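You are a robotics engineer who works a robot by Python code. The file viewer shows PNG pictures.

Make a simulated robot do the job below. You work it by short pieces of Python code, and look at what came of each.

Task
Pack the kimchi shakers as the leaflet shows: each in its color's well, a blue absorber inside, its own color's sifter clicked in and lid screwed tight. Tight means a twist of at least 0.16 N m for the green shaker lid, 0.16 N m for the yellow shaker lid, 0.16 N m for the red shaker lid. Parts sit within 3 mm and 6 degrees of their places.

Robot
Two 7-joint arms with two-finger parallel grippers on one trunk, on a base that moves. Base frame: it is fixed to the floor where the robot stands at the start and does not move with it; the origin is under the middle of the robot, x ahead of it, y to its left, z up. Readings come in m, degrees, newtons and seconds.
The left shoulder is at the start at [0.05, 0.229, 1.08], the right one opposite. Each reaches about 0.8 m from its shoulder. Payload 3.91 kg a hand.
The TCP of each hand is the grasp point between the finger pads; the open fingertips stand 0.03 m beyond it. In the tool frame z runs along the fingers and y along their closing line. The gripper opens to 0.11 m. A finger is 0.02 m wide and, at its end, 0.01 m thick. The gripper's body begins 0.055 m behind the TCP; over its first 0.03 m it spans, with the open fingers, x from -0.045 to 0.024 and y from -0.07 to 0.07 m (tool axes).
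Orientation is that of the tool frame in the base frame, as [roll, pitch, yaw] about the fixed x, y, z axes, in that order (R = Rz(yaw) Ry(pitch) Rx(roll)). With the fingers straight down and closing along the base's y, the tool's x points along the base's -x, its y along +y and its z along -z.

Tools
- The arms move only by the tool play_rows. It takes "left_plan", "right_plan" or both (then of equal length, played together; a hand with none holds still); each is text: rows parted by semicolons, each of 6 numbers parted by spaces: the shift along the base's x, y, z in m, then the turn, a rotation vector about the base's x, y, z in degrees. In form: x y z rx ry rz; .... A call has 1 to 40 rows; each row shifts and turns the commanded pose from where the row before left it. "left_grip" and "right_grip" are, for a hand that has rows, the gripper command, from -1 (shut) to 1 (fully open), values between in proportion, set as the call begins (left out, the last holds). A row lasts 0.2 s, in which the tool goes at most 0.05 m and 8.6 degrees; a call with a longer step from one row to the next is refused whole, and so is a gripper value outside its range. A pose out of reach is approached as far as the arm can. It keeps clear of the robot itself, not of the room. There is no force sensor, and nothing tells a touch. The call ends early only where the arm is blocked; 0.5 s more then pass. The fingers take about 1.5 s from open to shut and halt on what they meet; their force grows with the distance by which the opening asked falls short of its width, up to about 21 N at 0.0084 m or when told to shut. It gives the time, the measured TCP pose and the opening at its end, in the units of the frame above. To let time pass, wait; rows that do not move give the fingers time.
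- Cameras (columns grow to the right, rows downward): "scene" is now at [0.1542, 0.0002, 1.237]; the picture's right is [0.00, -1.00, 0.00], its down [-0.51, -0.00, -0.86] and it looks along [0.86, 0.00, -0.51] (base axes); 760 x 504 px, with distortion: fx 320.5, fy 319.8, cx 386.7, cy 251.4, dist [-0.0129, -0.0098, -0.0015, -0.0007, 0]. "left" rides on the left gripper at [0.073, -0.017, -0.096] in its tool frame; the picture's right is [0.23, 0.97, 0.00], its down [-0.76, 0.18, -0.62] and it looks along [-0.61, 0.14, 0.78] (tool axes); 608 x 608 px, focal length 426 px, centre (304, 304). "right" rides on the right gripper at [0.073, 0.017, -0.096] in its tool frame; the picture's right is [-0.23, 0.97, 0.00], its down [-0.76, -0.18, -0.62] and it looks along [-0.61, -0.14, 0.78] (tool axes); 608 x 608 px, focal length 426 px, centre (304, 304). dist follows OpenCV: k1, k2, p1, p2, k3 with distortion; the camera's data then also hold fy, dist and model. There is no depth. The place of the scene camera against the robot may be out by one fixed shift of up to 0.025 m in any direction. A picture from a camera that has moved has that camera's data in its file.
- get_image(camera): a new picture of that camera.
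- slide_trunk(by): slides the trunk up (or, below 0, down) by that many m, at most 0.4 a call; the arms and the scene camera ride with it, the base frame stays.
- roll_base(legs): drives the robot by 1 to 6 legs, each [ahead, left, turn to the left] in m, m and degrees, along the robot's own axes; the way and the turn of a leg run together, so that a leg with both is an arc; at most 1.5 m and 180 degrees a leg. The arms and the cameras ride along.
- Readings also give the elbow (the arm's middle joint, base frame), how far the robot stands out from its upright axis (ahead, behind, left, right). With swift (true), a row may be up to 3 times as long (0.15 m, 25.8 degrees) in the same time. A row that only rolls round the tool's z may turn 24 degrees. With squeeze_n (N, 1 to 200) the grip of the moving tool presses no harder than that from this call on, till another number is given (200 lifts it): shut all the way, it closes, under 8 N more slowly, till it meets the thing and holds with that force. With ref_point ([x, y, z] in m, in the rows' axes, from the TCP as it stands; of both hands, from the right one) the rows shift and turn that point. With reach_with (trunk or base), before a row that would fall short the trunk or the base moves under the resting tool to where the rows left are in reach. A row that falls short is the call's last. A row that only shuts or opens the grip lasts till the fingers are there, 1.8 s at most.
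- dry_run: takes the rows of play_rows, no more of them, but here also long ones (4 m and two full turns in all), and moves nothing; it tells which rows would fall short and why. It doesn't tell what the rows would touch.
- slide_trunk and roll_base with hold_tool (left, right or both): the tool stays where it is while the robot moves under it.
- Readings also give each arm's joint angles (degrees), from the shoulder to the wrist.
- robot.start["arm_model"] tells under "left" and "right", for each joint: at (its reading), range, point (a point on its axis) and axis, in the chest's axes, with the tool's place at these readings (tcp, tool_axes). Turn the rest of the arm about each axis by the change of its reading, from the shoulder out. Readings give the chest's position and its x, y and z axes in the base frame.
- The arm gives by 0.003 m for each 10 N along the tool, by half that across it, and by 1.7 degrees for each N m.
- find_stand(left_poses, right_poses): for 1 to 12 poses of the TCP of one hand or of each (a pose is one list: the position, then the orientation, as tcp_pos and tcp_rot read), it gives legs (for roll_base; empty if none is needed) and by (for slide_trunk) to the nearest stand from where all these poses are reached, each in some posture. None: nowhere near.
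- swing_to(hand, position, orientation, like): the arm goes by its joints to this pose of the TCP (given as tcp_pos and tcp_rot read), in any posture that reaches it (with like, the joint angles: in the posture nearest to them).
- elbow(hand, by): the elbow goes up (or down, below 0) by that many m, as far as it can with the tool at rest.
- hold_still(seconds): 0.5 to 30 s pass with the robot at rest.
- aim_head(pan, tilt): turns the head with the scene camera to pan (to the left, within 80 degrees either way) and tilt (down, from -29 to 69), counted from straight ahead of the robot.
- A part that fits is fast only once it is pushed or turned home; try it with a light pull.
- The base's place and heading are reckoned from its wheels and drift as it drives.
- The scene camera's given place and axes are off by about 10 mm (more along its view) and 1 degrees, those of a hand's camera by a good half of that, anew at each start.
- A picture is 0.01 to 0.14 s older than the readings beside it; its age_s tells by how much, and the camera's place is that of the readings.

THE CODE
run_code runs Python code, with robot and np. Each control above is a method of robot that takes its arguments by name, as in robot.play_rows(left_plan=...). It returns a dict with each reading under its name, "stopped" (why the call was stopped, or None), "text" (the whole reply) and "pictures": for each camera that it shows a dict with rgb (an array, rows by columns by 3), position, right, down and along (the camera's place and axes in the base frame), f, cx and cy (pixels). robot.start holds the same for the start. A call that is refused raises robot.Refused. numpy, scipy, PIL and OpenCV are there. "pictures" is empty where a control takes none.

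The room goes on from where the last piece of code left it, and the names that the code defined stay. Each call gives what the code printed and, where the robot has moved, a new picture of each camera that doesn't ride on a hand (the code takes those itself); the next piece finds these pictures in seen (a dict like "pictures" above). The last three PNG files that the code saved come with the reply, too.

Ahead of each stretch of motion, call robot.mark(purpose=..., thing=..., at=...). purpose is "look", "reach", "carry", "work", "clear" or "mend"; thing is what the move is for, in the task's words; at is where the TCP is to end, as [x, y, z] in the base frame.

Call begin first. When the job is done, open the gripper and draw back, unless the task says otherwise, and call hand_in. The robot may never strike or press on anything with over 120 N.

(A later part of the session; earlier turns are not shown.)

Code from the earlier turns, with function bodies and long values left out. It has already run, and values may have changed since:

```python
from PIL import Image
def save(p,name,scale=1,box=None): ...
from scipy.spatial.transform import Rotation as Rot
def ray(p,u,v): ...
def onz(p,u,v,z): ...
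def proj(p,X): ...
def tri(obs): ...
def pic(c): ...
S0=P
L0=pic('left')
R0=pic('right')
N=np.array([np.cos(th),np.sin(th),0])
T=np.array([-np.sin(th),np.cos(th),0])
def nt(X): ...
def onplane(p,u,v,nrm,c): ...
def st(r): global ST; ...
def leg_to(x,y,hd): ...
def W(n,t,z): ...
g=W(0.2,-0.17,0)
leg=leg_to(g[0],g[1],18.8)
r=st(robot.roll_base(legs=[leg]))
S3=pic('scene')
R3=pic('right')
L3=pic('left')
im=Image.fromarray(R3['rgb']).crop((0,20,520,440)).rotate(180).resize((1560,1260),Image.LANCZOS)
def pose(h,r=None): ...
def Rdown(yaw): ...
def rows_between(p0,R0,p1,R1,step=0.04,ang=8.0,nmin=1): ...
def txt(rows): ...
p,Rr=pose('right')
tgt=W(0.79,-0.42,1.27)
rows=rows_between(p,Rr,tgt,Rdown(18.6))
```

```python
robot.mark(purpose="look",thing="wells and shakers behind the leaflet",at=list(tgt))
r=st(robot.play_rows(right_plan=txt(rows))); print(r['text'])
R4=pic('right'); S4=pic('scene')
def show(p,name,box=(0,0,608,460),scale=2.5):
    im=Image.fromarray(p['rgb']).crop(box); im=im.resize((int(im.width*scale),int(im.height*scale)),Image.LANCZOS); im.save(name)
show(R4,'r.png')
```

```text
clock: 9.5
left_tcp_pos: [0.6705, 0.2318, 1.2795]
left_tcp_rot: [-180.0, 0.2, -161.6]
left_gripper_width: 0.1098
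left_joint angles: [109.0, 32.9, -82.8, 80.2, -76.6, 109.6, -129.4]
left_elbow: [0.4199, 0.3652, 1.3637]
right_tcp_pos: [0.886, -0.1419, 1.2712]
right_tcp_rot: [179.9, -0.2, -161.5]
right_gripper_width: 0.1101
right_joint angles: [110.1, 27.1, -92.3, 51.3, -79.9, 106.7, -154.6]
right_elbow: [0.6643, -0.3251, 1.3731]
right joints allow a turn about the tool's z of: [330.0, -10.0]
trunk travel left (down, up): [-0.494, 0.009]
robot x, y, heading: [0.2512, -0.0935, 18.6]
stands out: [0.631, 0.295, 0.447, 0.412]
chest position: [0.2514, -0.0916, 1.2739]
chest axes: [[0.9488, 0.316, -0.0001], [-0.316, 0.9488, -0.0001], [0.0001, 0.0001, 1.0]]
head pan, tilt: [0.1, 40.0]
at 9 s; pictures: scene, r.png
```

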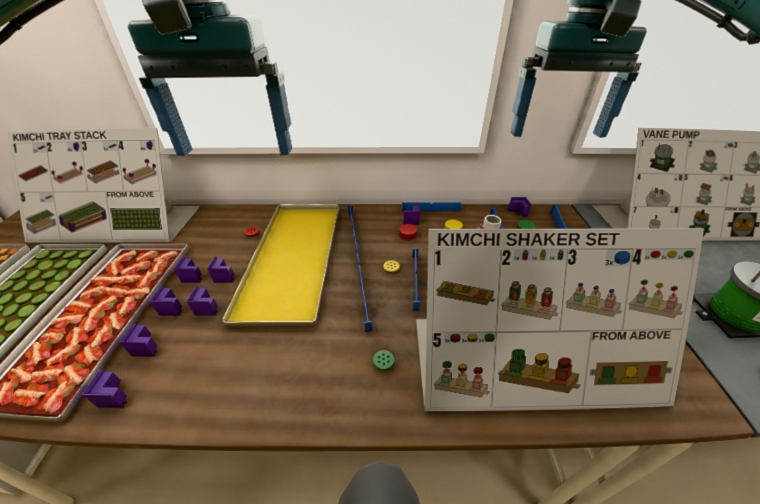

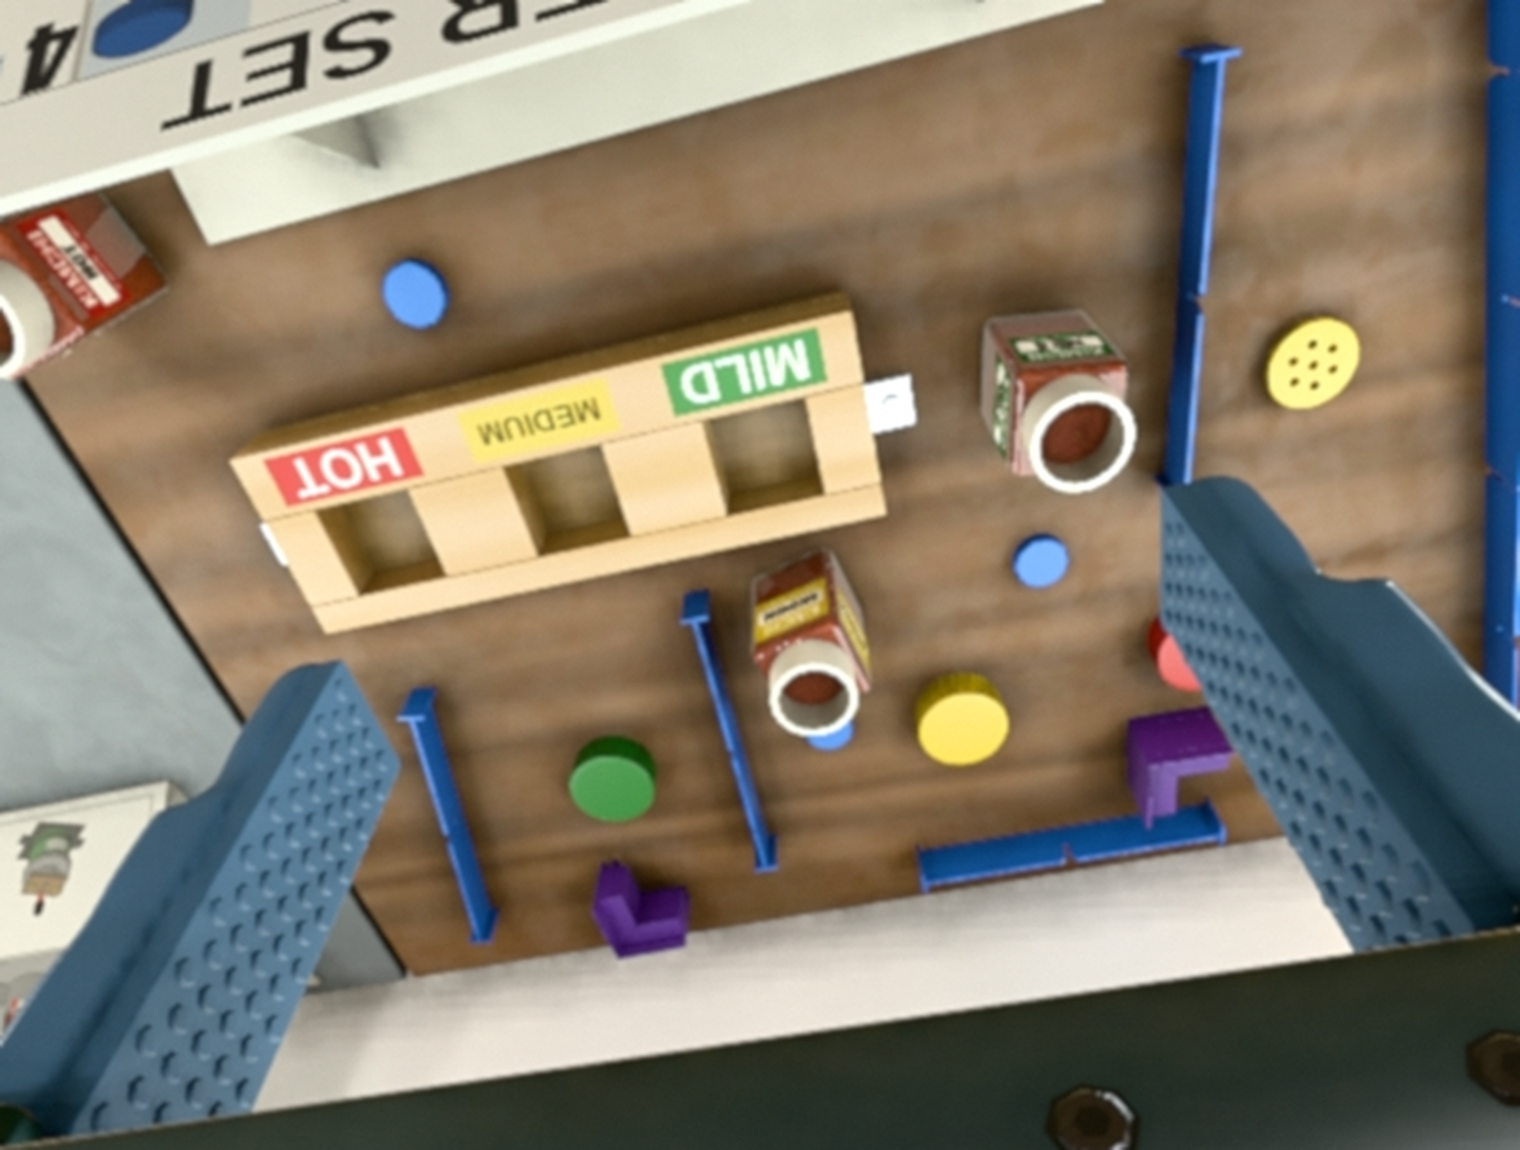

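```python
def r3(u,v): return (R3,520-u/3-0.5,440-v/3-0.5)
def r4(u,v): return (R4,u/2.5-0.5,v/2.5-0.5)
for n,o in dict(neckY=[r3(620,119),r4(813,696)],neckG=[r3(383,300),r4(1080,441)],lidG=[r3(811,101),r4(612,786)],lidY=[r3(469,146),r4(962,726)],
   blkcornL=[r3(551,301),r4(885,514)],blkcornR=[r3(1084,214),r4(327,633)],barend=[r3(997,150),r4(418,717)]).items():
    X,e=tri(o); print(n,nt(X),e)
print('scene+R4')
for n,o in dict(neckY=[(S3,370+737/6-.5,185+203/6-.5),r4(813,696)],sifY=[(S3,370+129/6-.5,185+482/6-.5),r4(1313,363)],lidY=[(S3,370+502/6-.5,185+234/6-.5),r4(962,726)],lidR=[(S3,370+229/6-.5,185+263/6-.5),r3(240,208)],sifG=[(S3,383.5,358),r3(96,989)],
   sifR=[(S3,251.5,231),(L3,550/1.5,507/1.5)],leafTL=[(S3,420+43/5-.5,220+42/5-.5),r3(68,400)],leafTR=[(S3,420+1417/5-.5,220+42/5-.5),r3(1548,152)],leafBL=[(S3,420+25/5-.5,220+955/5-.5),r3(303,1232)]).items():
    X,e=tri(o); print(n,nt(X),e)
for n,(u,v,z) in dict(A1=(415,293,.885),A2=(1041,561,.885),A3=(830,735,.885),foot=(208,243,.878),redb1=(165,290,.876),redb2=(105,195,.876),tableR=(30,385,.876),tableR2=(408,975,.876)).items():
    print(n,nt(onz(*r4(u,v),z)))
```

```text
neckY [ 0.9965 -0.4442  0.9672] [0.0008, 0.0008]
neckG [ 0.9053 -0.3184  0.9634] [0.0011, 0.0011]
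lidG [ 1.092  -0.5823  0.8805] [0.0008, 0.0008]
lidY [ 1.0932 -0.3754  0.8848] [0.0011, 0.0011]
blkcornL [ 0.9499 -0.3968  0.8975] [0.0009, 0.0009]
blkcornR [ 0.9495 -0.6882  0.8943] [0.0002, 0.0002]
barend [ 1.0106 -0.6652  0.8932] [0.001, 0.001]
scene+R4
neckY [ 1.0037 -0.4392  0.9641] [0.0077, 0.0077]
sifY [ 0.9403 -0.1878  0.8679] [0.0063, 0.0063]
lidY [ 1.1052 -0.3702  0.8766] [0.0075, 0.0075]
lidR [ 1.1075 -0.2361  0.8592] [0.0043, 0.0043]
sifG [ 0.681  -0.1683  0.8679] [0.0053, 0.0053]
sifR [1.0493 0.1849 0.9013] [0.0046, 0.0046]
leafTL [ 0.7497 -0.2387  1.1155] [0.008, 0.008]
leafTR [ 0.6951 -0.606   1.1622] [0.0049, 0.0049]
leafBL [ 0.5868 -0.2368  0.8623] [0.0044, 0.0044]
A1 [ 0.8082 -0.5762  0.885 ]
A2 [ 0.999  -0.3257  0.885 ]
A3 [ 1.0815 -0.4498  0.885 ]
foot [ 0.7706 -0.6552  0.878 ]
redb1 [ 0.7833 -0.6847  0.876 ]
redb2 [ 0.7445 -0.6876  0.876 ]
tableR [ 0.8055 -0.7685  0.876 ]
tableR2 [ 1.2254 -0.778   0.876 ]
at 9 s; pictures: none, as the robot has not moved
```

```python
def plane2(a,b):
    o,d1=ray(*a); _,d2=ray(*b); n=np.cross(d1,d2); n/=np.linalg.norm(n); return n,n@o
n4,c4=plane2(r4(0,218),r4(600,62))
for q in [r3(68,400),r3(1548,152)]:
    print('leaf top',nt(onplane(*q,n4,c4)))
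print('wall foot',nt(onz(S0,200,392,0)),nt(onz(S0,20,432,0)))
print('edge S3',nt(onz(S3,100,448,.868)),nt(onz(S3,380,446,.868)),nt(onz(S3,700,440,.868)))
print('edge R3',nt(onz(R3,0,123/1.5,.868)),nt(onz(R3,420/1.5,3/1.5,.868)))
print('legs',nt(onz(S0,514,447,0)),nt(onz(S0,541,436,0)),nt(onz(S0,45,441,0)),nt(onz(S0,442,341,0)))
AM=robot.start['arm_model']
def fk(h,q,full=False):
    m=AM[h]; R=np.eye(3); t=np.zeros(3); pts=[]; axs=[]
    for i in range(7):
        p=np.array(m['point'][i]); a=np.array(m['axis'][i]); a=a/np.linalg.norm(a)
        pts.append(R@p+t); axs.append(R@a)
        Ri=Rot.from_rotvec(a*np.radians(q[i]-m['at'][i])).as_matrix()
        t=R@(p-Ri@p)+t; R=R@Ri
    tcp=R@np.array(m['tcp'])+t; Rt=R@np.array(m['tool_axes']).T
    return (tcp,Rt,np.array(pts),np.array(axs)) if full else (tcp,Rt)
def chest(r=None):
    r=r or ST; return np.array(r['chest position']),np.array(r['chest axes']).T
cp,cR=chest(); tcp,Rt,pts,axs=fk('right',ST['right_joint angles'],True)
print(cp+cR@tcp,ST['right_tcp_pos'],cp+cR@pts[3],ST['right_elbow'])
d=robot.dry_run(right_plan='0 0 -0.1 0 0 0'); print({k:v for k,v in d.items() if k!='pictures'})
def eul(R): return list(R.as_euler('xyz',degrees=True))
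ps=[list(W(n,t,z))+eul(Rdown(18.6)) for n,t,z in [(1.092,-.582,.9),(1.093,-.375,.9),(1.09,-.236,.9),(.765,-.71,.95),(.91,-.45,1.05)]]
print({k:v for k,v in robot.find_stand(right_poses=ps).items() if k!='pictures'})
```

```text
leaf top [ 0.7399 -0.2444  1.1157]
leaf top [ 0.7289 -0.6632  1.1232]
wall foot [1.2476 0.4404 0.    ] [1.2536 1.1188 0.    ]
edge S3 [0.527  0.2725 0.868 ] [ 0.5346 -0.1603  0.868 ] [ 0.5304 -0.6665  0.868 ]
edge R3 [ 0.5275 -0.6763  0.868 ] [ 0.5297 -0.3688  0.868 ]
legs [ 0.6101 -0.712   0.    ] [ 0.6101 -0.8375  0.    ] [1.1831 0.9965 0.    ] [ 1.1818 -0.7027  0.    ]
[ 0.8844 -0.1416  1.2695] [0.886, -0.1419, 1.2712] [ 0.6645 -0.3255  1.3712] [0.6643, -0.3251, 1.3731]
{'stopped': None, 'text': 'every row is in reach', 'every row is in reach': ''}
{'stopped': None, 'text': 'legs: [[0.15, -0.225, 0.0], [0.0, 0.0, 90.0]]\nby: -0.3', 'legs': [[0.15, -0.225, 0.0], [0.0, 0.0, 90.0]], 'by': -0.3}
at 9 s; pictures: scene
```

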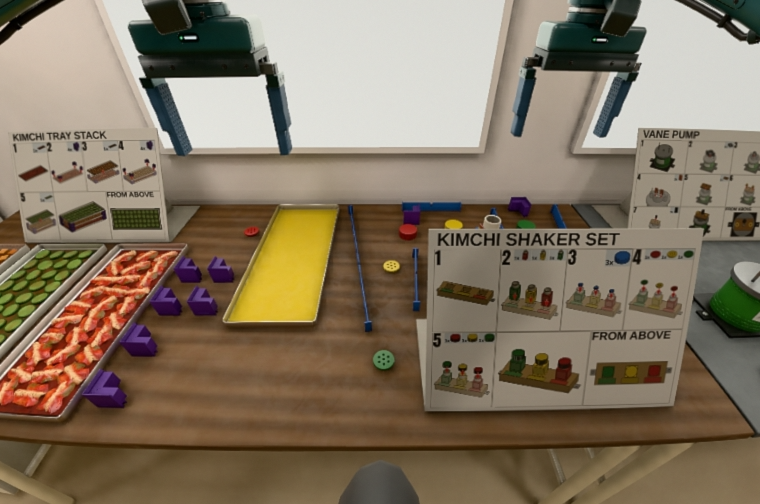

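```python
def standq(ps,h='right'):
    try: d=robot.find_stand(**{h+'_poses':ps})
    except robot.Refused as e: return str(e)
    if d is None or not d.get('legs'): return d and d.get('text')
    x,y,hd=ST['robot x, y, heading']
    for a,l,tn in d['legs']:
        h_=np.radians(hd); x+=a*np.cos(h_)-l*np.sin(h_); y+=a*np.sin(h_)+l*np.cos(h_); hd+=tn
    return nt([x,y,0])[:2],round(hd-18.6,1),d['by']
for n in [0.9,0.95,1.0,1.05,1.1,1.15,1.2,1.25,1.3,1.4]:
    print(n,standq([list(W(n,-0.4,0.93))+eul(Rdown(18.6))]))
```

```text
0.9 (array([ 0.3577, -0.17  ]), 0.0, -0.1)
0.95 (array([ 0.3577, -0.17  ]), 15.0, -0.1)
1.0 (array([ 0.2821, -0.3197]), 60.0, -0.1)
1.05 (array([ 0.3569, -0.395 ]), 90.0, -0.3)
1.1 (array([ 0.3569, -0.395 ]), 90.0, -0.3)
1.15 legs: None
by: None
1.2 legs: None
by: None
1.25 legs: None
by: None
1.3 legs: None
by: None
1.4 legs: None
by: None
at 9 s; pictures: scene
```

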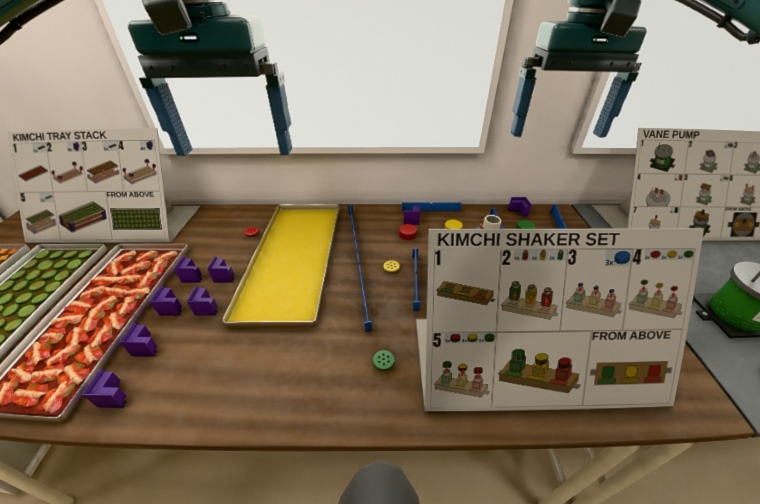

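```python
import time
t0=time.time()
res=set()
for n in [0.98,1.02,1.06,1.1]:
  for t in [-0.75,-0.55,-0.3,-0.1]:
    o=standq([list(W(n,t,0.95))+eul(Rdown(40))]); print(n,t,o)
print(time.time()-t0)
```

```text
0.98 -0.75 (array([ 0.3566, -0.47  ]), 15.0, -0.1)
0.98 -0.55 (array([ 0.3571, -0.32  ]), 15.0, -0.1)
0.98 -0.3 (array([ 0.2827, -0.1697]), 60.0, -0.1)
0.98 -0.1 (array([ 0.2829, -0.0947]), 60.0, -0.1)
1.02 -0.75 (array([ 0.3566, -0.47  ]), 15.0, -0.1)
1.02 -0.55 (array([ 0.2819, -0.3947]), 60.0, -0.1)
1.02 -0.3 (array([ 0.2827, -0.1697]), 60.0, -0.1)
1.02 -0.1 (array([ 0.2829, -0.0947]), 60.0, -0.1)
1.06 -0.75 (array([ 0.2811, -0.6197]), 60.0, -0.1)
1.06 -0.55 (array([ 0.3566, -0.47  ]), 90.0, -0.3)
1.06 -0.3 (array([ 0.3571, -0.32  ]), 90.0, -0.3)
1.06 -0.1 (array([ 0.3577, -0.17  ]), 90.0, -0.3)
1.1 -0.75 legs: None
by: None
1.1 -0.55 (array([ 0.3566, -0.47  ]), 90.0, -0.3)
1.1 -0.3 (array([ 0.3571, -0.32  ]), 90.0, -0.3)
1.1 -0.1 (array([ 0.3577, -0.17  ]), 90.0, -0.3)
10.455102443695068
at 9 s; pictures: scene
```

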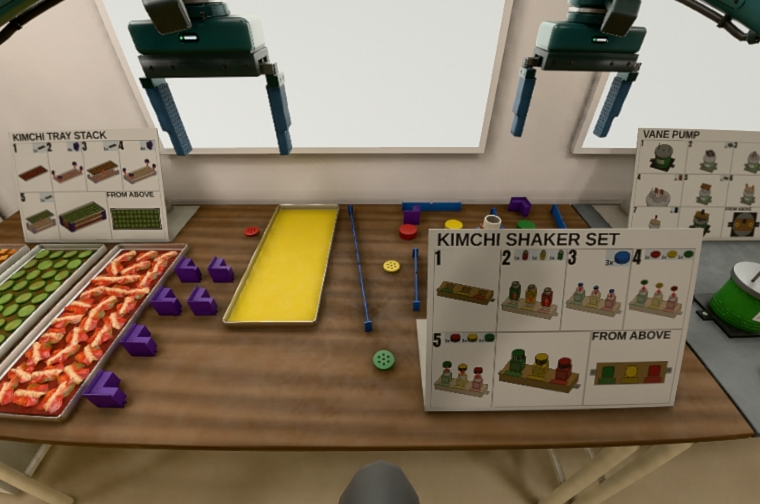

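```python
def jac(h,q):
    tcp,Rt,pts,axs=fk(h,q,True)
    return np.vstack([np.cross(axs,tcp-pts).T,axs.T]),tcp,Rt
def track(h,q,p1,R1,n=30,Wt=None,null=None):
    q=np.array(q,float); _,p0,R0=jac(h,q); rv=Rot.from_matrix(R1@R0.T).as_rotvec(); out=[]
    Wi=np.eye(7) if Wt is None else np.diag(1/np.array(Wt,float))
    for i in range(1,n+1):
        pt=p0+(p1-p0)*i/n; Rt_=Rot.from_rotvec(rv*i/n).as_matrix()@R0
        for it in range(3):
            J,p,R=jac(h,q); e=np.r_[pt-p,Rot.from_matrix(Rt_@R.T).as_rotvec()]
            Jp=Wi@J.T@np.linalg.inv(J@Wi@J.T+1e-6*np.eye(6)); q=q+np.degrees(Jp@e)
        out.append(q.copy())
    return np.array(out)
q0=[102.2,45.4,-67.2,111.4,-68.8,115.3,-107.5]; q1=ST['right_joint angles']
p1,R1=fk('right',q1)
print(track('right',q0,p1,R1)[-1],q1)
def swivel(h,q):
    _,_,pts,_=fk(h,q,True); s,e,w=pts[1],pts[3],pts[5]; u=(w-s)/np.linalg.norm(w-s)
    up=np.array([0,0,1.])-u*u[2]; up/=np.linalg.norm(up); side=np.cross(u,up)*(1 if h=='right' else -1)
    d=e-s; return np.degrees(np.arctan2(d@side,d@up))
print(swivel('right',q0),swivel('right',q1),swivel('right',track('right',q0,p1,R1)[-1]),swivel('left',ST['left_joint angles']))
save(S0,'s1.png',3,(480,0,760,310)); save(S0,'s2.png',3,(0,0,320,240))
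```

```text
[ 103.3599   26.506   -76.3839   51.3044  -92.5325  112.9244 -154.1618] [110.1, 27.1, -92.3, 51.3, -79.9, 106.7, -154.6]
102.05278472238311 88.58549946638121 102.80345310747067 93.38357608038945
at 9 s; pictures: s1.png, s2.png
```

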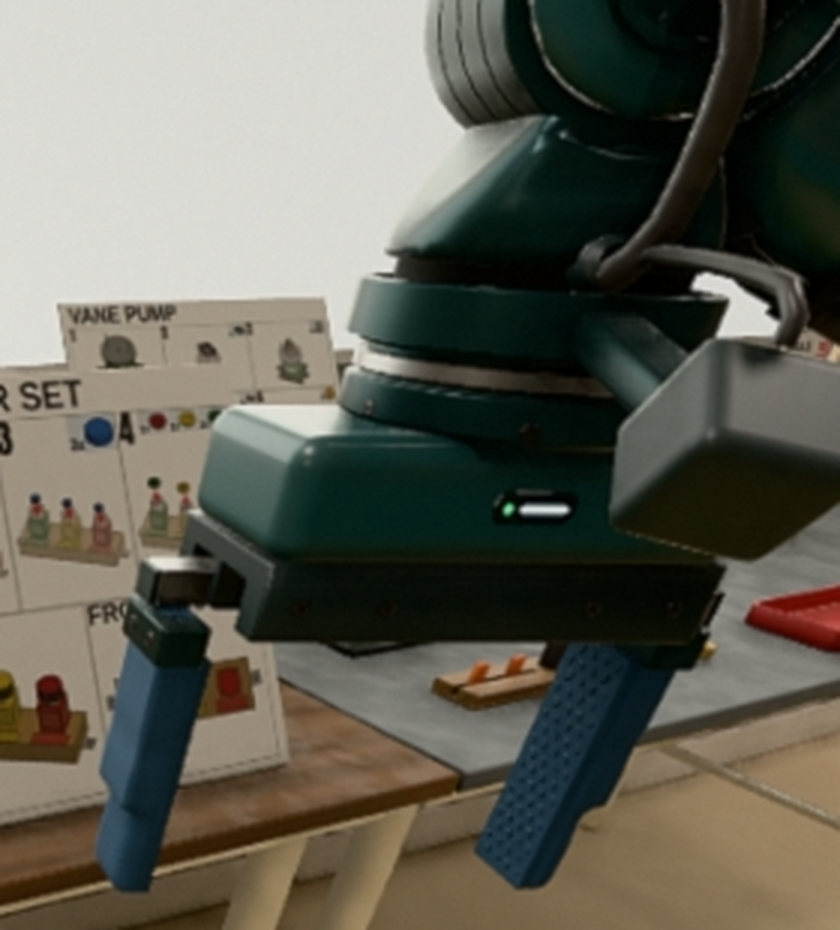

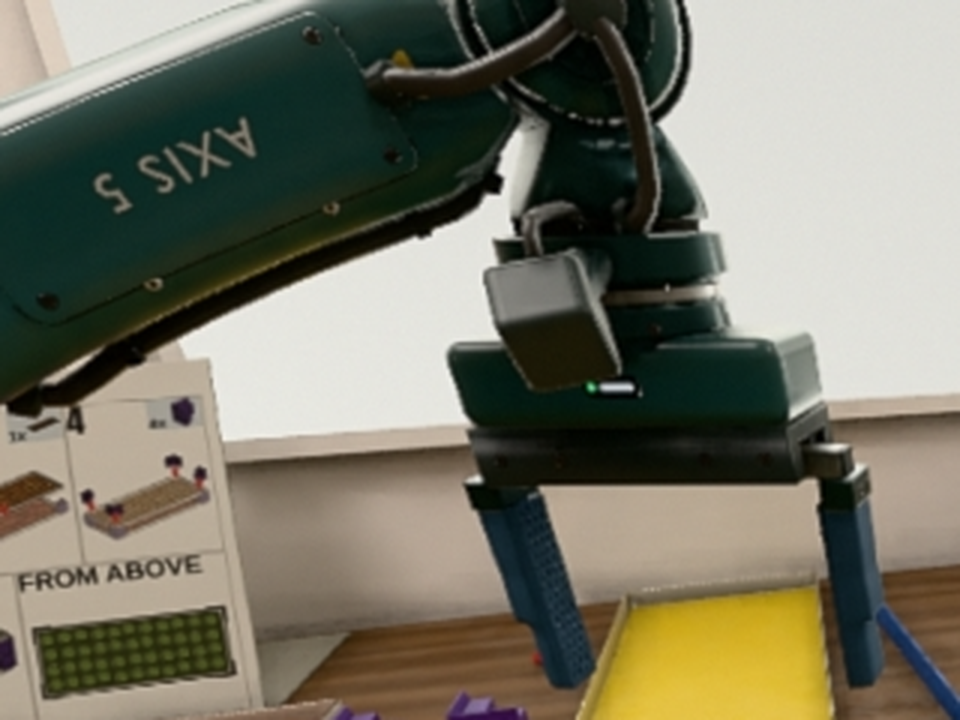

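```python
from scipy.optimize import least_squares
LIM=np.array(AM['right']['range'])
RT=Rot.from_euler('z',18.8,degrees=True)   # table frame -> base frame
def Rtool(yaw,tilt=0,tilt_x=0):  # in table frame; tilt about tool y (+: wrist leans to the camera side)
    return Rdown(yaw)*Rot.from_euler('y',-tilt,degrees=True)*Rot.from_euler('x',tilt_x,degrees=True)
LEAF=np.array([[0.587+(0.735-0.587)*a,t,0.868+(1.122-0.868)*a] for a in np.linspace(0,1,14) for t in np.linspace(-0.665,-0.235,30)])
def segd(Pts,a,b):
    d=b-a; s=np.clip((Pts-a)@d/(d@d),0,1); return np.linalg.norm(Pts-a-s[:,None]*d,axis=1).min()
def boxd(Pl,lo,hi): return np.linalg.norm(np.maximum(np.maximum(np.array(lo)-Pl,Pl-np.array(hi)),0),axis=1).min()
def stand_T(sd): return np.array([sd[0],sd[1],sd[3]]),Rot.from_euler('z',sd[2],degrees=True).as_matrix()
def clear(q,sd,pts_=None):
    Pts=LEAF if pts_ is None else pts_
    c,R=stand_T(sd); tcp,Rt,pts,_=fk('right',q,True); pts=pts@R.T+c; tcp=R@tcp+c; Rt=R@Rt
    Pl=(Pts-tcp)@Rt
    return dict(up=segd(Pts,pts[1],pts[3])-0.065,fore=segd(Pts,pts[3],pts[5])-0.055,wrist=segd(Pts,pts[5],tcp-0.1*Rt[:,2])-0.052,
       hand=min(boxd(Pl,[-.045,-.07,-.11],[.03,.07,-.055]),boxd(Pl,[-.012,-.072,-.055],[.012,.072,.03])),cam=boxd(Pl,[.03,-.01,-.135],[.11,.045,-.08]))
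def ik(p,Rw,sw,sd,seed):
    c,R=stand_T(sd); pl=R.T@(np.array(p)-c); Rl=R.T@Rw.as_matrix()
    def f(q):
        tcp,Rt=fk('right',q); return np.r_[(tcp-pl)*10,Rot.from_matrix(Rt@Rl.T).as_rotvec(),np.radians(swivel('right',q)-sw)*0.3]
    s=least_squares(f,seed,x_scale=50,max_nfev=40); q=s.x.copy(); q[6]=(q[6]+180)%360-180
    return q,np.abs(s.fun[:6]).max()
print(Rtool(0,20).as_matrix()[:,2])
TG=dict(shR=([.765,-.71,.945],Rtool(-45,-0)),shY=([.9965,-.444,.945],Rtool(-15)),shG=([.905,-.318,.945],Rtool(-90)),wR=([.91,-.635,.945],Rtool(-90)),wG=([.91,-.447,.945],Rtool(-90)),
 A1=([.81,-.58,.90],Rtool(-90)),A2=([1.0,-.325,.90],Rtool(-90)),A3=([1.085,-.45,.90],Rtool(-90)),sG=([.68,-.168,.9],Rtool(-90)),sY=([.94,-.188,.9],Rtool(-90)),lG=([1.092,-.582,.902],Rtool(-30)),lY=([1.093,-.375,.902],Rtool(-30)),lR=([1.09,-.236,.902],Rtool(-30)))
def evalstand(sd,names,sws=(20,45,70,95,120)):
    for n in names:
        p,Rw=TG[n]; s=''
        for sw in sws:
            q,e=ik(p,Rw,sw,sd,[110,50,-90-(90-sw),60,-60,80,-60])
            if e>0.01: s+='| %d: unreach '%sw; continue
            c=clear(q,sd); k=min(c,key=c.get)
            s+='| %d: j1 %.0f j2 %.0f j3 %.0f j4 %.0f j6 %.0f %s %.3f '%(sw,q[0],q[1],q[2],q[3],q[5],k,c[k])
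        print(n,s)
evalstand((0.315,-0.5,45,1.274),TG.keys(),(30,60,90))
```

```text
[ 0.342   0.     -0.9397]
shR | 30: j1 6 j2 118 j3 -67 j4 129 j6 27 cam 0.000 | 60: j1 66 j2 117 j3 -107 j4 129 j6 54 cam 0.000 | 90: j1 109 j2 130 j3 -130 j4 129 j6 79 cam 0.000 
shY | 30: j1 107 j2 39 j3 -161 j4 65 j6 48 up 0.122 | 60: j1 93 j2 52 j3 -126 j4 65 j6 61 up 0.087 | 90: j1 67 j2 55 j3 -79 j4 65 j6 77 up 0.032 
shG | 30: j1 106 j2 23 j3 -157 j4 71 j6 45 fore 0.100 | 60: j1 94 j2 37 j3 -126 j4 72 j6 60 up 0.092 | 90: j1 73 j2 42 j3 -88 j4 72 j6 78 up 0.032 
wR | 30: j1 143 j2 60 j3 -198 j4 100 j6 32 fore 0.106 | 60: j1 -16 j2 98 j3 -18 j4 100 j6 55 fore 0.089 | 90: j1 151 j2 104 j3 -165 j4 100 j6 78 fore 0.063 
wG | 30: j1 118 j2 39 j3 -168 j4 90 j6 36 fore 0.111 | 60: j1 103 j2 58 j3 -134 j4 90 j6 56 fore 0.104 | 90: j1 61 j2 63 j3 -76 j4 90 j6 78 up 0.036 
A1 | 30: j1 128 j2 57 j3 -186 j4 117 j6 26 fore 0.019 | 60: j1 121 j2 82 j3 -163 j4 117 j6 51 fore 0.011 | 90: j1 157 j2 108 j3 -183 j4 117 j6 75 fore -0.015 
A2 | 30: j1 84 j2 20 j3 -149 j4 27 j6 60 up 0.044 | 60: j1 78 j2 25 j3 -118 j4 27 j6 66 up 0.030 | 90: j1 71 j2 26 j3 -85 j4 27 j6 73 up 0.007 
A3 | 30: unreach | 60: unreach | 90: unreach 
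sG | 30: j1 100 j2 -8 j3 -150 j4 70 j6 41 fore 0.003 | 60: j1 89 j2 4 j3 -126 j4 70 j6 56 fore -0.014 | 90: j1 73 j2 11 j3 -99 j4 70 j6 73 fore -0.030 
sY | 30: unreach | 60: unreach | 90: unreach 
lG | 30: j1 76 j2 44 j3 -141 j4 17 j6 65 up 0.032 | 60: j1 71 j2 46 j3 -108 j4 17 j6 68 up 0.025 | 90: j1 65 j2 47 j3 -73 j4 17 j6 73 up 0.014 
lY | 30: unreach | 60: unreach | 90: unreach 
lR | 30: unreach | 60: unreach | 90: unreach
at 9 s; pictures: none, as the robot has not moved
```

```python
L1,L2,L3_=0.3106,0.3007,0.19
def unit(v): return v/np.linalg.norm(v,axis=-1,keepdims=True)
def leafd(Pt):  # distance of points (...,3) to the leaflet plate
    a=np.array([0.587,0,0.868]); d=np.array([0.148,0,0.254]); s=np.clip(((Pt-a)@d)/(d@d),0,1)
    C=a+s[...,None]*d; C[...,1]=np.clip(Pt[...,1],-0.665,-0.235); return np.linalg.norm(Pt-C,axis=-1)
def feas(h,stands,p,zt,sw):
    # stands (M,4) n,t,heading,z ; p tcp ; zt tool z (M,3)
    sg=1 if h=='left' else -1; hd=np.radians(stands[:,2]); F=np.stack([np.cos(hd),np.sin(hd),0*hd],1); Lf=np.stack([-np.sin(hd),np.cos(hd),0*hd],1)*sg
    S=np.c_[stands[:,:2],stands[:,3]]+0.05*F+0.229*Lf; Wp=np.array(p)-L3_*zt; D=np.linalg.norm(Wp-S,axis=1); u=unit(Wp-S)
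    a=(L1**2-L2**2+D**2)/(2*D); hh=np.sqrt(np.maximum(L1**2-a**2,1e-9)); up=unit(np.array([0,0,1.])-u*u[:,2:]); side=-sg*np.cross(u,up)
    E=S+a[:,None]*u+hh[:,None]*(np.cos(np.radians(sw))*up+np.sin(np.radians(sw))*side)
    ua=unit(E-S); fa=unit(Wp-E); j2=np.degrees(np.arcsin(np.clip((ua*Lf).sum(1),-1,1))); j1=90+np.degrees(np.arctan2(ua[:,2],(ua*F).sum(1)))
    b=unit(fa-ua*(fa*ua).sum(1,keepdims=True)); j1r=np.radians(j1); ref=np.cos(j1r)[:,None]*F+np.sin(j1r)[:,None]*np.array([0,0,1.])
    j3=np.degrees(np.arccos(np.clip((b*ref).sum(1),-1,1))); j6=np.degrees(np.arccos((fa*zt).sum(1)))
    ss=np.linspace(0,1,12)[None,:,None]
    c=np.minimum.reduce([leafd(S[:,None]+ss*(E-S)[:,None]).min(1)-.065,leafd(E[:,None]+ss*(Wp-E)[:,None]).min(1)-.055,leafd(Wp[:,None]+ss*0.1*zt[:,None]).min(1)-.052])
    return (D<0.599)&(j2<76)&(j2>-15)&(j1<160)&(j1>10)&(j3<142)&(j6<108)&(c>0.018),S,(j1,j2,j3,j6,c,D)
def nmax(hd): return float(np.interp(abs(hd),[0,15,30,60,90],[0.35,0.345,0.322,0.315,0.345]))
STS=np.array([[nmax(hd)-dn,t,hd,1.278] for hd in range(-70,71,10) for t in np.arange(-0.9,0.45,0.03) for dn in (0,0.04)])
def okstands(h,p,maxtilt=0,away=False,stands=STS):
    best=np.zeros(len(stands),bool)
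    _,S,_=feas(h,stands,p,np.tile([0,0,-1.],(len(stands),1)),60)
    dirs=unit((np.array(p)-S)*[1,1,0])
    opts=[(0,dirs)]+[(tl,dirs) for tl in (8,15) if tl<=maxtilt]
    if away: opts+=[(20,np.tile(v,(len(stands),1))) for v in ([-1.,0,0],[0,1.,0],[0,-1.,0])]
    for tl,dv in opts:
        zt=np.sin(np.radians(tl))*dv+np.array([0,0,-np.cos(np.radians(tl))]); ok=np.ones(len(stands),bool)
        for sw in (58,72): ok&=feas(h,stands,p,zt,sw)[0]
        best|=ok
    return best
PP=dict(shR=([.765,-.71,.945],0,True),shY=([.9965,-.444,.945],0,0),shG=([.905,-.318,.945],0,0),wR=([.91,-.635,.97],0,0),wY=([.91,-.54,.97],0,0),wG=([.91,-.447,.97],0,0),
 A1=([.81,-.58,.90],0,True),A2=([1.0,-.325,.90],15,0),A3=([1.085,-.45,.90],15,0),sG=([.68,-.168,.9],0,True),sY=([.94,-.188,.9],8,0),sR=([1.07,.19,.9],8,0),lG=([1.092,-.582,.902],0,0),lY=([1.093,-.375,.902],0,0),lR=([1.09,-.236,.902],0,0))
OK={h:{k:okstands(h,*v) for k,v in PP.items()} for h in ('left','right')}
for h in OK:
    print(h)
    for k,o in OK[h].items():
        s=''
        for hd in range(-70,71,10):
            m=o&(STS[:,2]==hd)
            if m.any(): s+=' %d:[%.2f,%.2f]'%(hd,STS[m,1].min(),STS[m,1].max())
        print(' ',k,s)
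```

```text
left
  shR  -70:[-0.54,-0.24] -60:[-0.63,-0.30] -50:[-0.69,-0.36] -40:[-0.75,-0.42] -30:[-0.84,-0.48] -20:[-0.84,-0.51] -10:[-0.81,-0.60]
  shY  -70:[-0.27,-0.12] -60:[-0.39,-0.18] -50:[-0.54,-0.24] -40:[-0.81,-0.30] -30:[-0.87,-0.36] -20:[-0.87,-0.42] -10:[-0.81,-0.51]
  shG  -70:[-0.12,0.09] -60:[-0.21,0.06] -50:[-0.33,0.00] -40:[-0.42,-0.06] -30:[-0.60,-0.12] -20:[-0.75,-0.15] -10:[-0.78,-0.21] 0:[-0.72,-0.30] 10:[-0.60,-0.39]
  wR  -70:[-0.42,-0.21] -60:[-0.51,-0.27] -50:[-0.60,-0.33] -40:[-0.72,-0.36] -30:[-0.90,-0.42] -20:[-0.90,-0.48] -10:[-0.90,-0.54] 0:[-0.90,-0.60] 10:[-0.90,-0.72]
  wY  -70:[-0.30,-0.12] -60:[-0.42,-0.18] -50:[-0.51,-0.21] -40:[-0.63,-0.27] -30:[-0.81,-0.33] -20:[-0.90,-0.36] -10:[-0.90,-0.42] 0:[-0.90,-0.51] 10:[-0.90,-0.63]
  wG  -70:[-0.21,-0.03] -60:[-0.30,-0.09] -50:[-0.42,-0.12] -40:[-0.54,-0.18] -30:[-0.72,-0.24] -20:[-0.90,-0.27] -10:[-0.90,-0.33] 0:[-0.90,-0.42] 10:[-0.87,-0.51]
  A1  -70:[-0.45,-0.12] -60:[-0.54,-0.18] -50:[-0.63,-0.27] -40:[-0.69,-0.33] -30:[-0.69,-0.39] -20:[-0.69,-0.45]
  A2  -70:[-0.21,0.06] -60:[-0.33,0.00] -50:[-0.48,-0.06] -40:[-0.63,-0.12] -30:[-0.69,-0.18] -20:[-0.66,-0.24] -10:[-0.57,-0.30]
  A3  -70:[-0.48,-0.18] -60:[-0.60,-0.24] -50:[-0.75,-0.33] -40:[-0.78,-0.39] -30:[-0.69,-0.51]
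  sG  -70:[0.00,0.39] -60:[-0.09,0.36] -50:[-0.15,0.33] -40:[-0.24,0.24] -30:[-0.33,0.18] -20:[-0.42,0.12] -10:[-0.57,0.03] 0:[-0.81,-0.03] 10:[-0.78,-0.09] 20:[-0.75,-0.15] 30:[-0.69,-0.21] 40:[-0.60,-0.30] 50:[-0.51,-0.45]
  sY  -70:[0.00,0.21] -60:[-0.12,0.15] -50:[-0.24,0.12] -40:[-0.39,0.06] -30:[-0.54,0.00] -20:[-0.60,-0.06] -10:[-0.60,-0.09] 0:[-0.57,-0.18] 10:[-0.48,-0.33]
  sR  -70:[0.21,0.45] -60:[0.09,0.36] -50:[-0.06,0.30] -40:[-0.12,0.21] -30:[-0.03,0.06]
  lG  -70:[-0.51,-0.42] -60:[-0.69,-0.54] -50:[-0.72,-0.66]
  lY  -70:[-0.30,-0.24] -60:[-0.51,-0.33] -50:[-0.51,-0.45]
  lR  -70:[-0.15,-0.09] -60:[-0.33,-0.18] -50:[-0.39,-0.30]
right
  shR  -40:[-0.45,-0.42] -30:[-0.60,-0.30] -20:[-0.72,-0.21] -10:[-0.78,-0.15] 0:[-0.87,-0.12] 10:[-0.90,-0.12] 20:[-0.90,-0.39] 30:[-0.90,-0.54] 40:[-0.90,-0.66] 50:[-0.90,-0.75] 60:[-0.90,-0.84]
  shY  10:[-0.36,-0.09] 20:[-0.45,-0.03] 30:[-0.51,-0.03] 40:[-0.60,-0.09] 50:[-0.66,-0.36] 60:[-0.72,-0.48] 70:[-0.78,-0.60]
  shG  -10:[-0.24,-0.06] 0:[-0.33,0.09] 10:[-0.42,0.15] 20:[-0.48,0.12] 30:[-0.54,-0.03] 40:[-0.57,-0.21] 50:[-0.63,-0.33] 60:[-0.69,-0.42] 70:[-0.75,-0.54]
  wR  -10:[-0.57,-0.21] 0:[-0.66,-0.12] 10:[-0.75,-0.09] 20:[-0.81,-0.06] 30:[-0.84,-0.36] 40:[-0.90,-0.54] 50:[-0.90,-0.66] 60:[-0.90,-0.78] 70:[-0.90,-0.87]
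  wY  -10:[-0.45,-0.12] 0:[-0.57,-0.03] 10:[-0.66,0.00] 20:[-0.72,0.03] 30:[-0.75,-0.27] 40:[-0.81,-0.45] 50:[-0.87,-0.57] 60:[-0.90,-0.66] 70:[-0.90,-0.78]
  wG  -10:[-0.36,-0.03] 0:[-0.48,0.06] 10:[-0.57,0.09] 20:[-0.60,0.12] 30:[-0.66,-0.18] 40:[-0.72,-0.36] 50:[-0.78,-0.48] 60:[-0.81,-0.57] 70:[-0.87,-0.69]
  A1  10:[-0.66,-0.48] 20:[-0.75,-0.42] 30:[-0.81,-0.42] 40:[-0.90,-0.48] 50:[-0.90,-0.54] 60:[-0.90,-0.63] 70:[-0.90,-0.69]
  A2  10:[-0.30,-0.09] 20:[-0.39,0.03] 30:[-0.45,0.06] 40:[-0.54,-0.03] 50:[-0.60,-0.18] 60:[-0.66,-0.33] 70:[-0.72,-0.45]
  A3  30:[-0.39,-0.21] 40:[-0.51,-0.12] 50:[-0.57,-0.15] 60:[-0.66,-0.30] 70:[-0.72,-0.42]
  sG  -50:[0.24,0.33] -40:[0.09,0.39] -30:[0.03,0.45] -20:[-0.06,0.45] -10:[-0.12,0.45] 0:[-0.03,0.45] 10:[0.03,0.45] 20:[0.06,0.09]
  sY  0:[0.21,0.27] 10:[-0.24,0.33] 20:[-0.30,0.36] 30:[-0.36,0.36] 40:[-0.42,0.00] 50:[-0.48,-0.15] 60:[-0.54,-0.24] 70:[-0.60,-0.36]
  sR  30:[0.30,0.42] 40:[0.15,0.45] 50:[0.09,0.45] 60:[0.00,0.27] 70:[-0.06,0.15]
  lG  50:[-0.51,-0.45] 60:[-0.63,-0.48] 70:[-0.72,-0.66]
  lY  50:[-0.30,-0.24] 60:[-0.42,-0.24] 70:[-0.51,-0.45]
  lR  50:[-0.18,-0.06] 60:[-0.30,-0.12] 70:[-0.39,-0.30]
at 9 s; pictures: none, as the robot has not moved
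```

```python
for n,c in dict(G=[(705,421),(806,397),(823,492),(726,517)],Y=[(504,467),(604,444),(628,533),(539,555)],R=[(315,511),(410,489),(444,575),(358,595)],blk=[(231,460),(850,309),(885,514),(327,633)]).items():
    X=np.array([nt(onz(*r4(u,v),0.896)) for u,v in c]); print(n,X[:,:2].ravel(),X.mean(0))
show(R4,'a.png',(370,100,480,250),9); show(R4,'b.png',(280,205,420,320),9); show(R4,'c.png',(0,50,130,180),9)
```

```text
G [ 0.8869 -0.4689  0.8869 -0.4226  0.9325 -0.4241  0.9342 -0.4716] [ 0.9101 -0.4468  0.896 ]
Y [ 0.8861 -0.565   0.8865 -0.5165  0.9312 -0.5196  0.9323 -0.5654] [ 0.909  -0.5416  0.896 ]
R [ 0.8857 -0.6606  0.886  -0.6119  0.9316 -0.6151  0.932  -0.6617] [ 0.9088 -0.6373  0.896 ]
blk [ 0.8537 -0.6859  0.8549 -0.3968  0.9503 -0.3977  0.9486 -0.6874] [ 0.9019 -0.5419  0.896 ]
at 9 s; pictures: a.png, b.png, c.png
```

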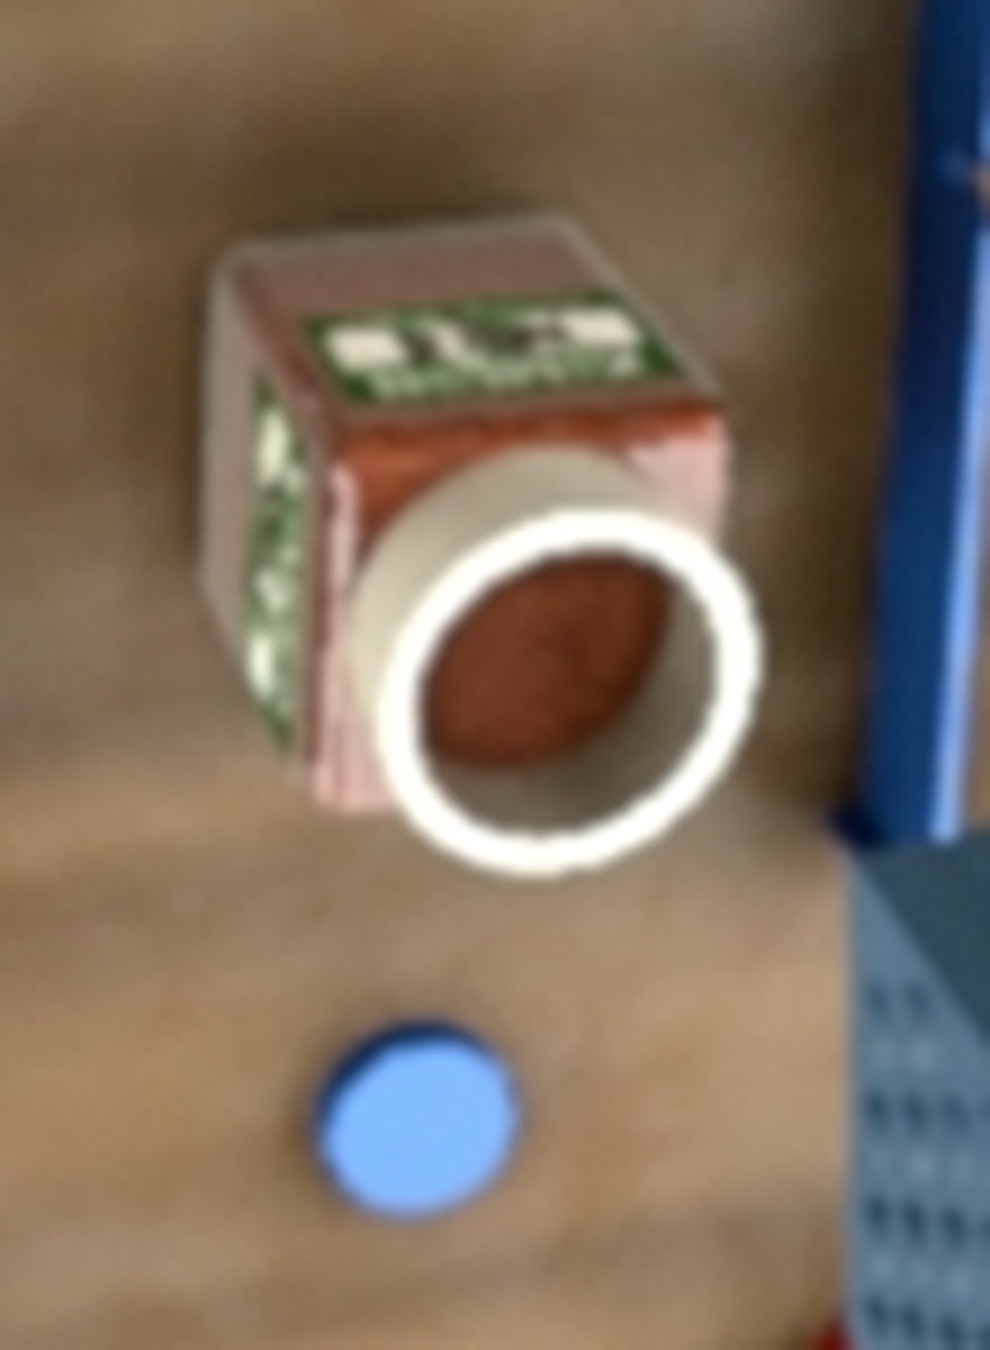

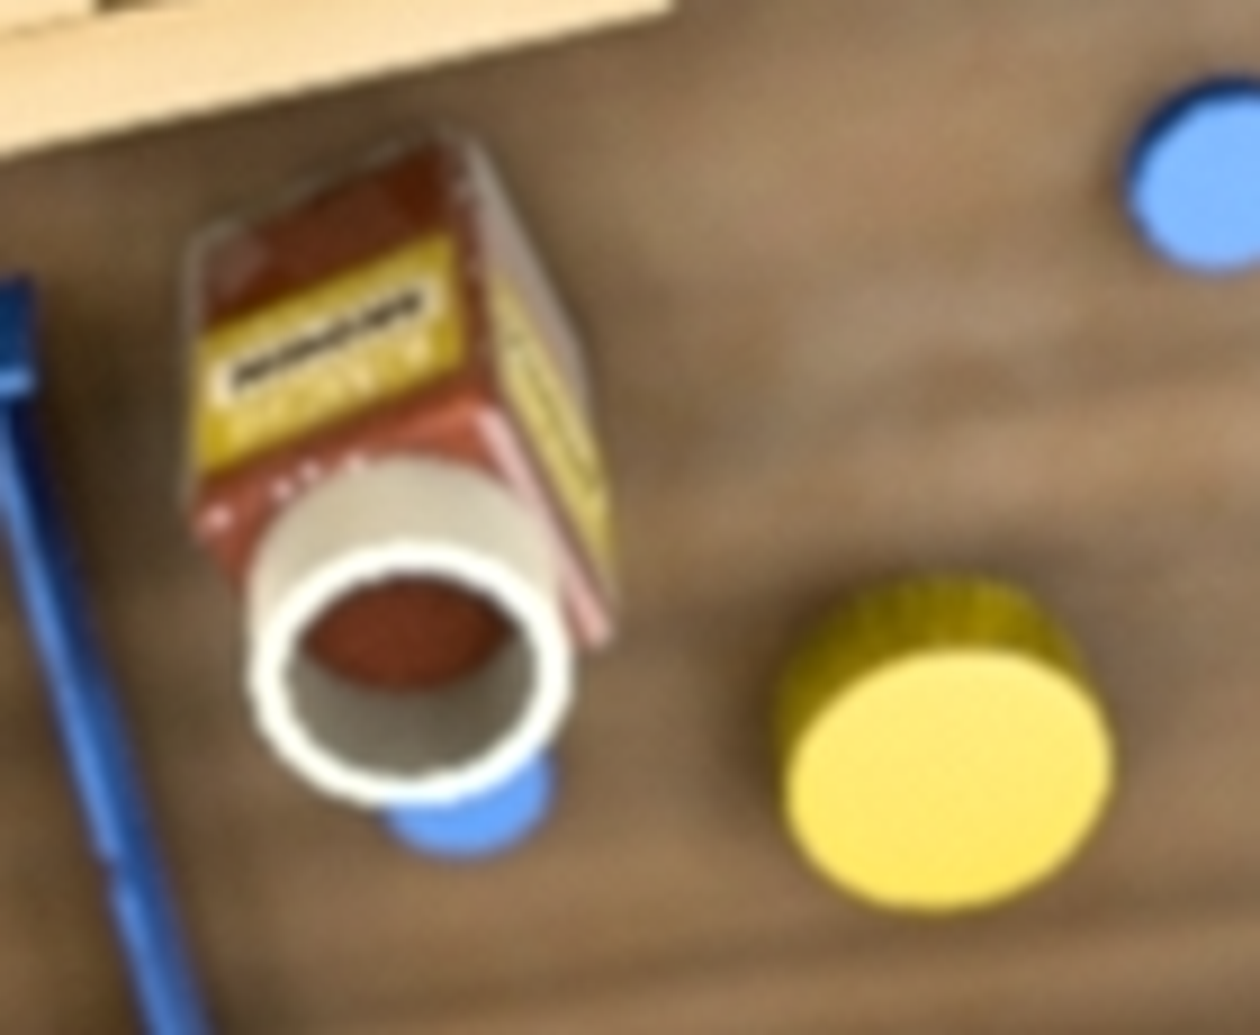

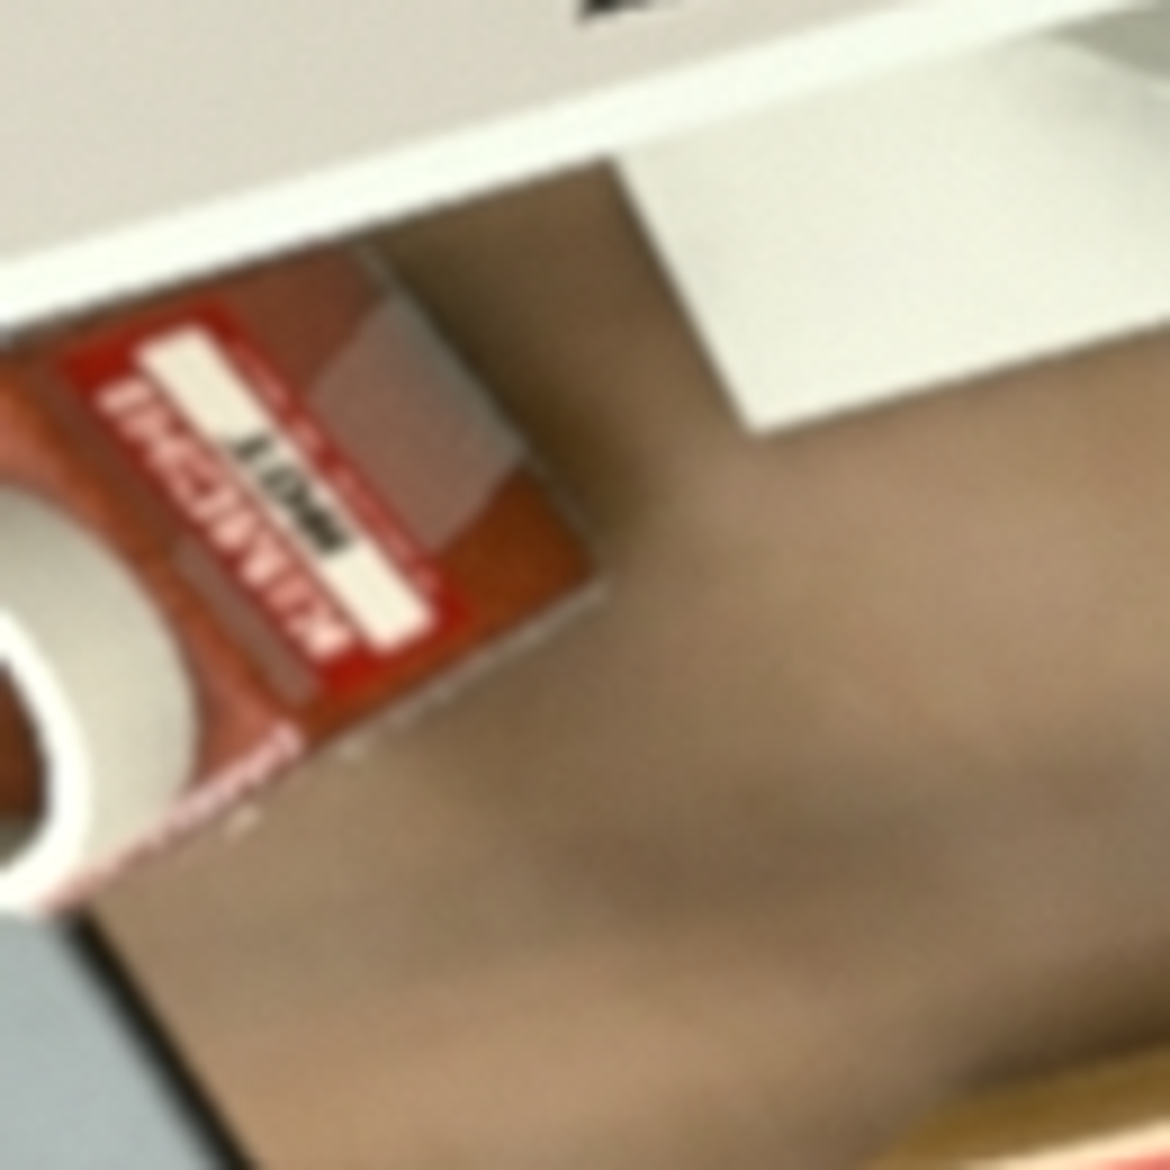

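```python
def cz(p,box,sc): return lambda u,v:(p,box[0]+u/sc-0.5,box[1]+v/sc-0.5)
a=cz(R4,(370,100),9); b=cz(R4,(280,205),9); c=cz(R4,(0,50),9)
def G(o,z): return nt(onz(*o,z))
print('G bottom',[G(a(u,v),.868)[:2] for u,v in [(215,245),(565,212),(200,590)]])
print('G top',[G(a(u,v),.943)[:2] for u,v in [(325,435),(730,398),(312,810)]])
print('G neck',[G(a(u,v),.965)[:2] for u,v in [(378,720),(765,660),(600,508),(540,878),(420,715),(720,665)]])
print('Y bottom',[G(b(u,v),.868)[:2] for u,v in [(185,240),(460,120),(590,360)]])
print('Y top',[G(b(u,v),.943)[:2] for u,v in [(188,510),(490,385),(620,640)]])
print('R bottom',[G(c(u,v),.868)[:2] for u,v in [(612,580),(372,245)]], 'top',[G(c(u,v),.943)[:2] for u,v in [(310,750),(30,360),(55,905)]])
print('A2',[G(a(u,v),.876)[:2] for u,v in [(320,1130),(520,1110),(440,1038),(400,1220)]])
print('lidY',[G(b(u,v),.885)[:2] for u,v in [(787,790),(1113,765),(970,648),(930,912)]])
print('sifY',[G(r4(u,v),.876)[:2] for u,v in [(1266,370),(1360,355),(1323,317),(1303,409)]])
```

```text
G bottom [array([ 0.8808, -0.3384]), array([ 0.887 , -0.2958]), array([ 0.924, -0.345])]
G top [array([ 0.8794, -0.3385]), array([ 0.8857, -0.2955]), array([ 0.9223, -0.3439])]
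G neck [array([ 0.9032, -0.339 ]), array([ 0.9062, -0.2981]), array([ 0.8855, -0.3146]), array([ 0.9258, -0.323 ]), array([ 0.9037, -0.3346]), array([ 0.9056, -0.3028])]
Y bottom [array([ 0.9841, -0.4717]), array([ 0.9746, -0.4289]), array([ 1.0177, -0.4177])]
Y top [array([ 0.9829, -0.4703]), array([ 0.9736, -0.4284]), array([ 1.0163, -0.4191])]
R bottom [array([ 0.7834, -0.6862]), array([ 0.744 , -0.6925])] top [array([ 0.7817, -0.6846]), array([ 0.7417, -0.6886]), array([ 0.7896, -0.7219])]
A2 [array([ 1.0027, -0.3378]), array([ 1.0061, -0.31  ]), array([ 0.9922, -0.3202]), array([ 1.0199, -0.3279])]
lidY [array([ 1.091 , -0.4008]), array([ 1.098 , -0.3507]), array([ 1.0707, -0.3698]), array([ 1.1207, -0.382 ])]
sifY [array([ 0.9307, -0.2176]), array([ 0.9336, -0.1768]), array([ 0.9126, -0.1944]), array([ 0.9534, -0.2   ])]
at 9 s; pictures: none, as the robot has not moved
```

```python
def camR(p): return np.array([p['right'],p['down'],p['along']]).T
def chk(p,pos,rot):
    R=Rot.from_euler('xyz',rot,degrees=True).as_matrix(); print(R.T@(p['position']-np.array(pos)), Rot.from_matrix(R.T@camR(p)).as_rotvec(degrees=True))
chk(L0,[0.4994, 0.1758, 1.0858],[180.0, 0.1, -179.8]); chk(L3,[0.6706, 0.2317, 1.2793],[-180.0, 0.1, -161.6]); L4=pic('left'); chk(L4,ST['left_tcp_pos'],ST['left_tcp_rot'])
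chk(R0,[0.3716, -0.1882, 1.08],[-180.0, 0.1, 180.0]); chk(R3,[0.6633, -0.1521, 1.275],[180.0, -0.1, -161.5]); chk(R4,ST['right_tcp_pos'],ST['right_tcp_rot'])
print(L3['position'],L4['position'],camR(L3)-camR(L4))
for n,t in [(0.98,-0.75),(0.98,-0.6),(1.02,-0.7),(1.02,-0.55),(0.95,-0.85),(1.05,-0.8),(1.05,-0.6),(0.9,-0.9)]:
    print(n,t,standq([list(W(n,t,0.95))+eul(Rdown(18.6))],'left'))
```

```text
[ 0.0714 -0.0155 -0.0942] [-32.4783 -25.7871  73.8308]
[ 0.0705 -0.0154 -0.0965] [-32.6005 -25.6642  73.7482]
[ 0.0704 -0.0155 -0.0965] [-32.5696 -25.5986  73.753 ]
[ 0.0715  0.0181 -0.0941] [-27.2924 -34.384   98.8268]
[ 0.0714  0.0171 -0.0932] [-27.5369 -34.5827  98.7498]
[ 0.0725  0.0171 -0.0943] [-27.3058 -34.6644  98.7838]
[0.6084 0.1948 1.3757] [0.6083 0.1948 1.3758] [[ 0.0002  0.0004 -0.0003]
 [ 0.0001  0.     -0.0004]
 [-0.0001 -0.0006 -0.0004]]
0.98 -0.75 (array([ 0.3566, -0.47  ]), -90.0, -0.3)
0.98 -0.6 (array([ 0.2814, -0.5447]), -60.0, -0.1)
1.02 -0.7 (array([ 0.3566, -0.47  ]), -90.0, -0.3)
1.02 -0.55 (array([ 0.3569, -0.395 ]), -90.0, -0.3)
0.95 -0.85 (array([ 0.3545, -1.07  ]), -15.0, -0.1)
1.05 -0.8 (array([ 0.2811, -0.6197]), -90.0, -0.1)
1.05 -0.6 (array([ 0.3566, -0.47  ]), -90.0, -0.3)
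0.9 -0.9 (array([ 0.2798, -0.9947]), -30.0, 0.0)
at 9 s; pictures: scene
```

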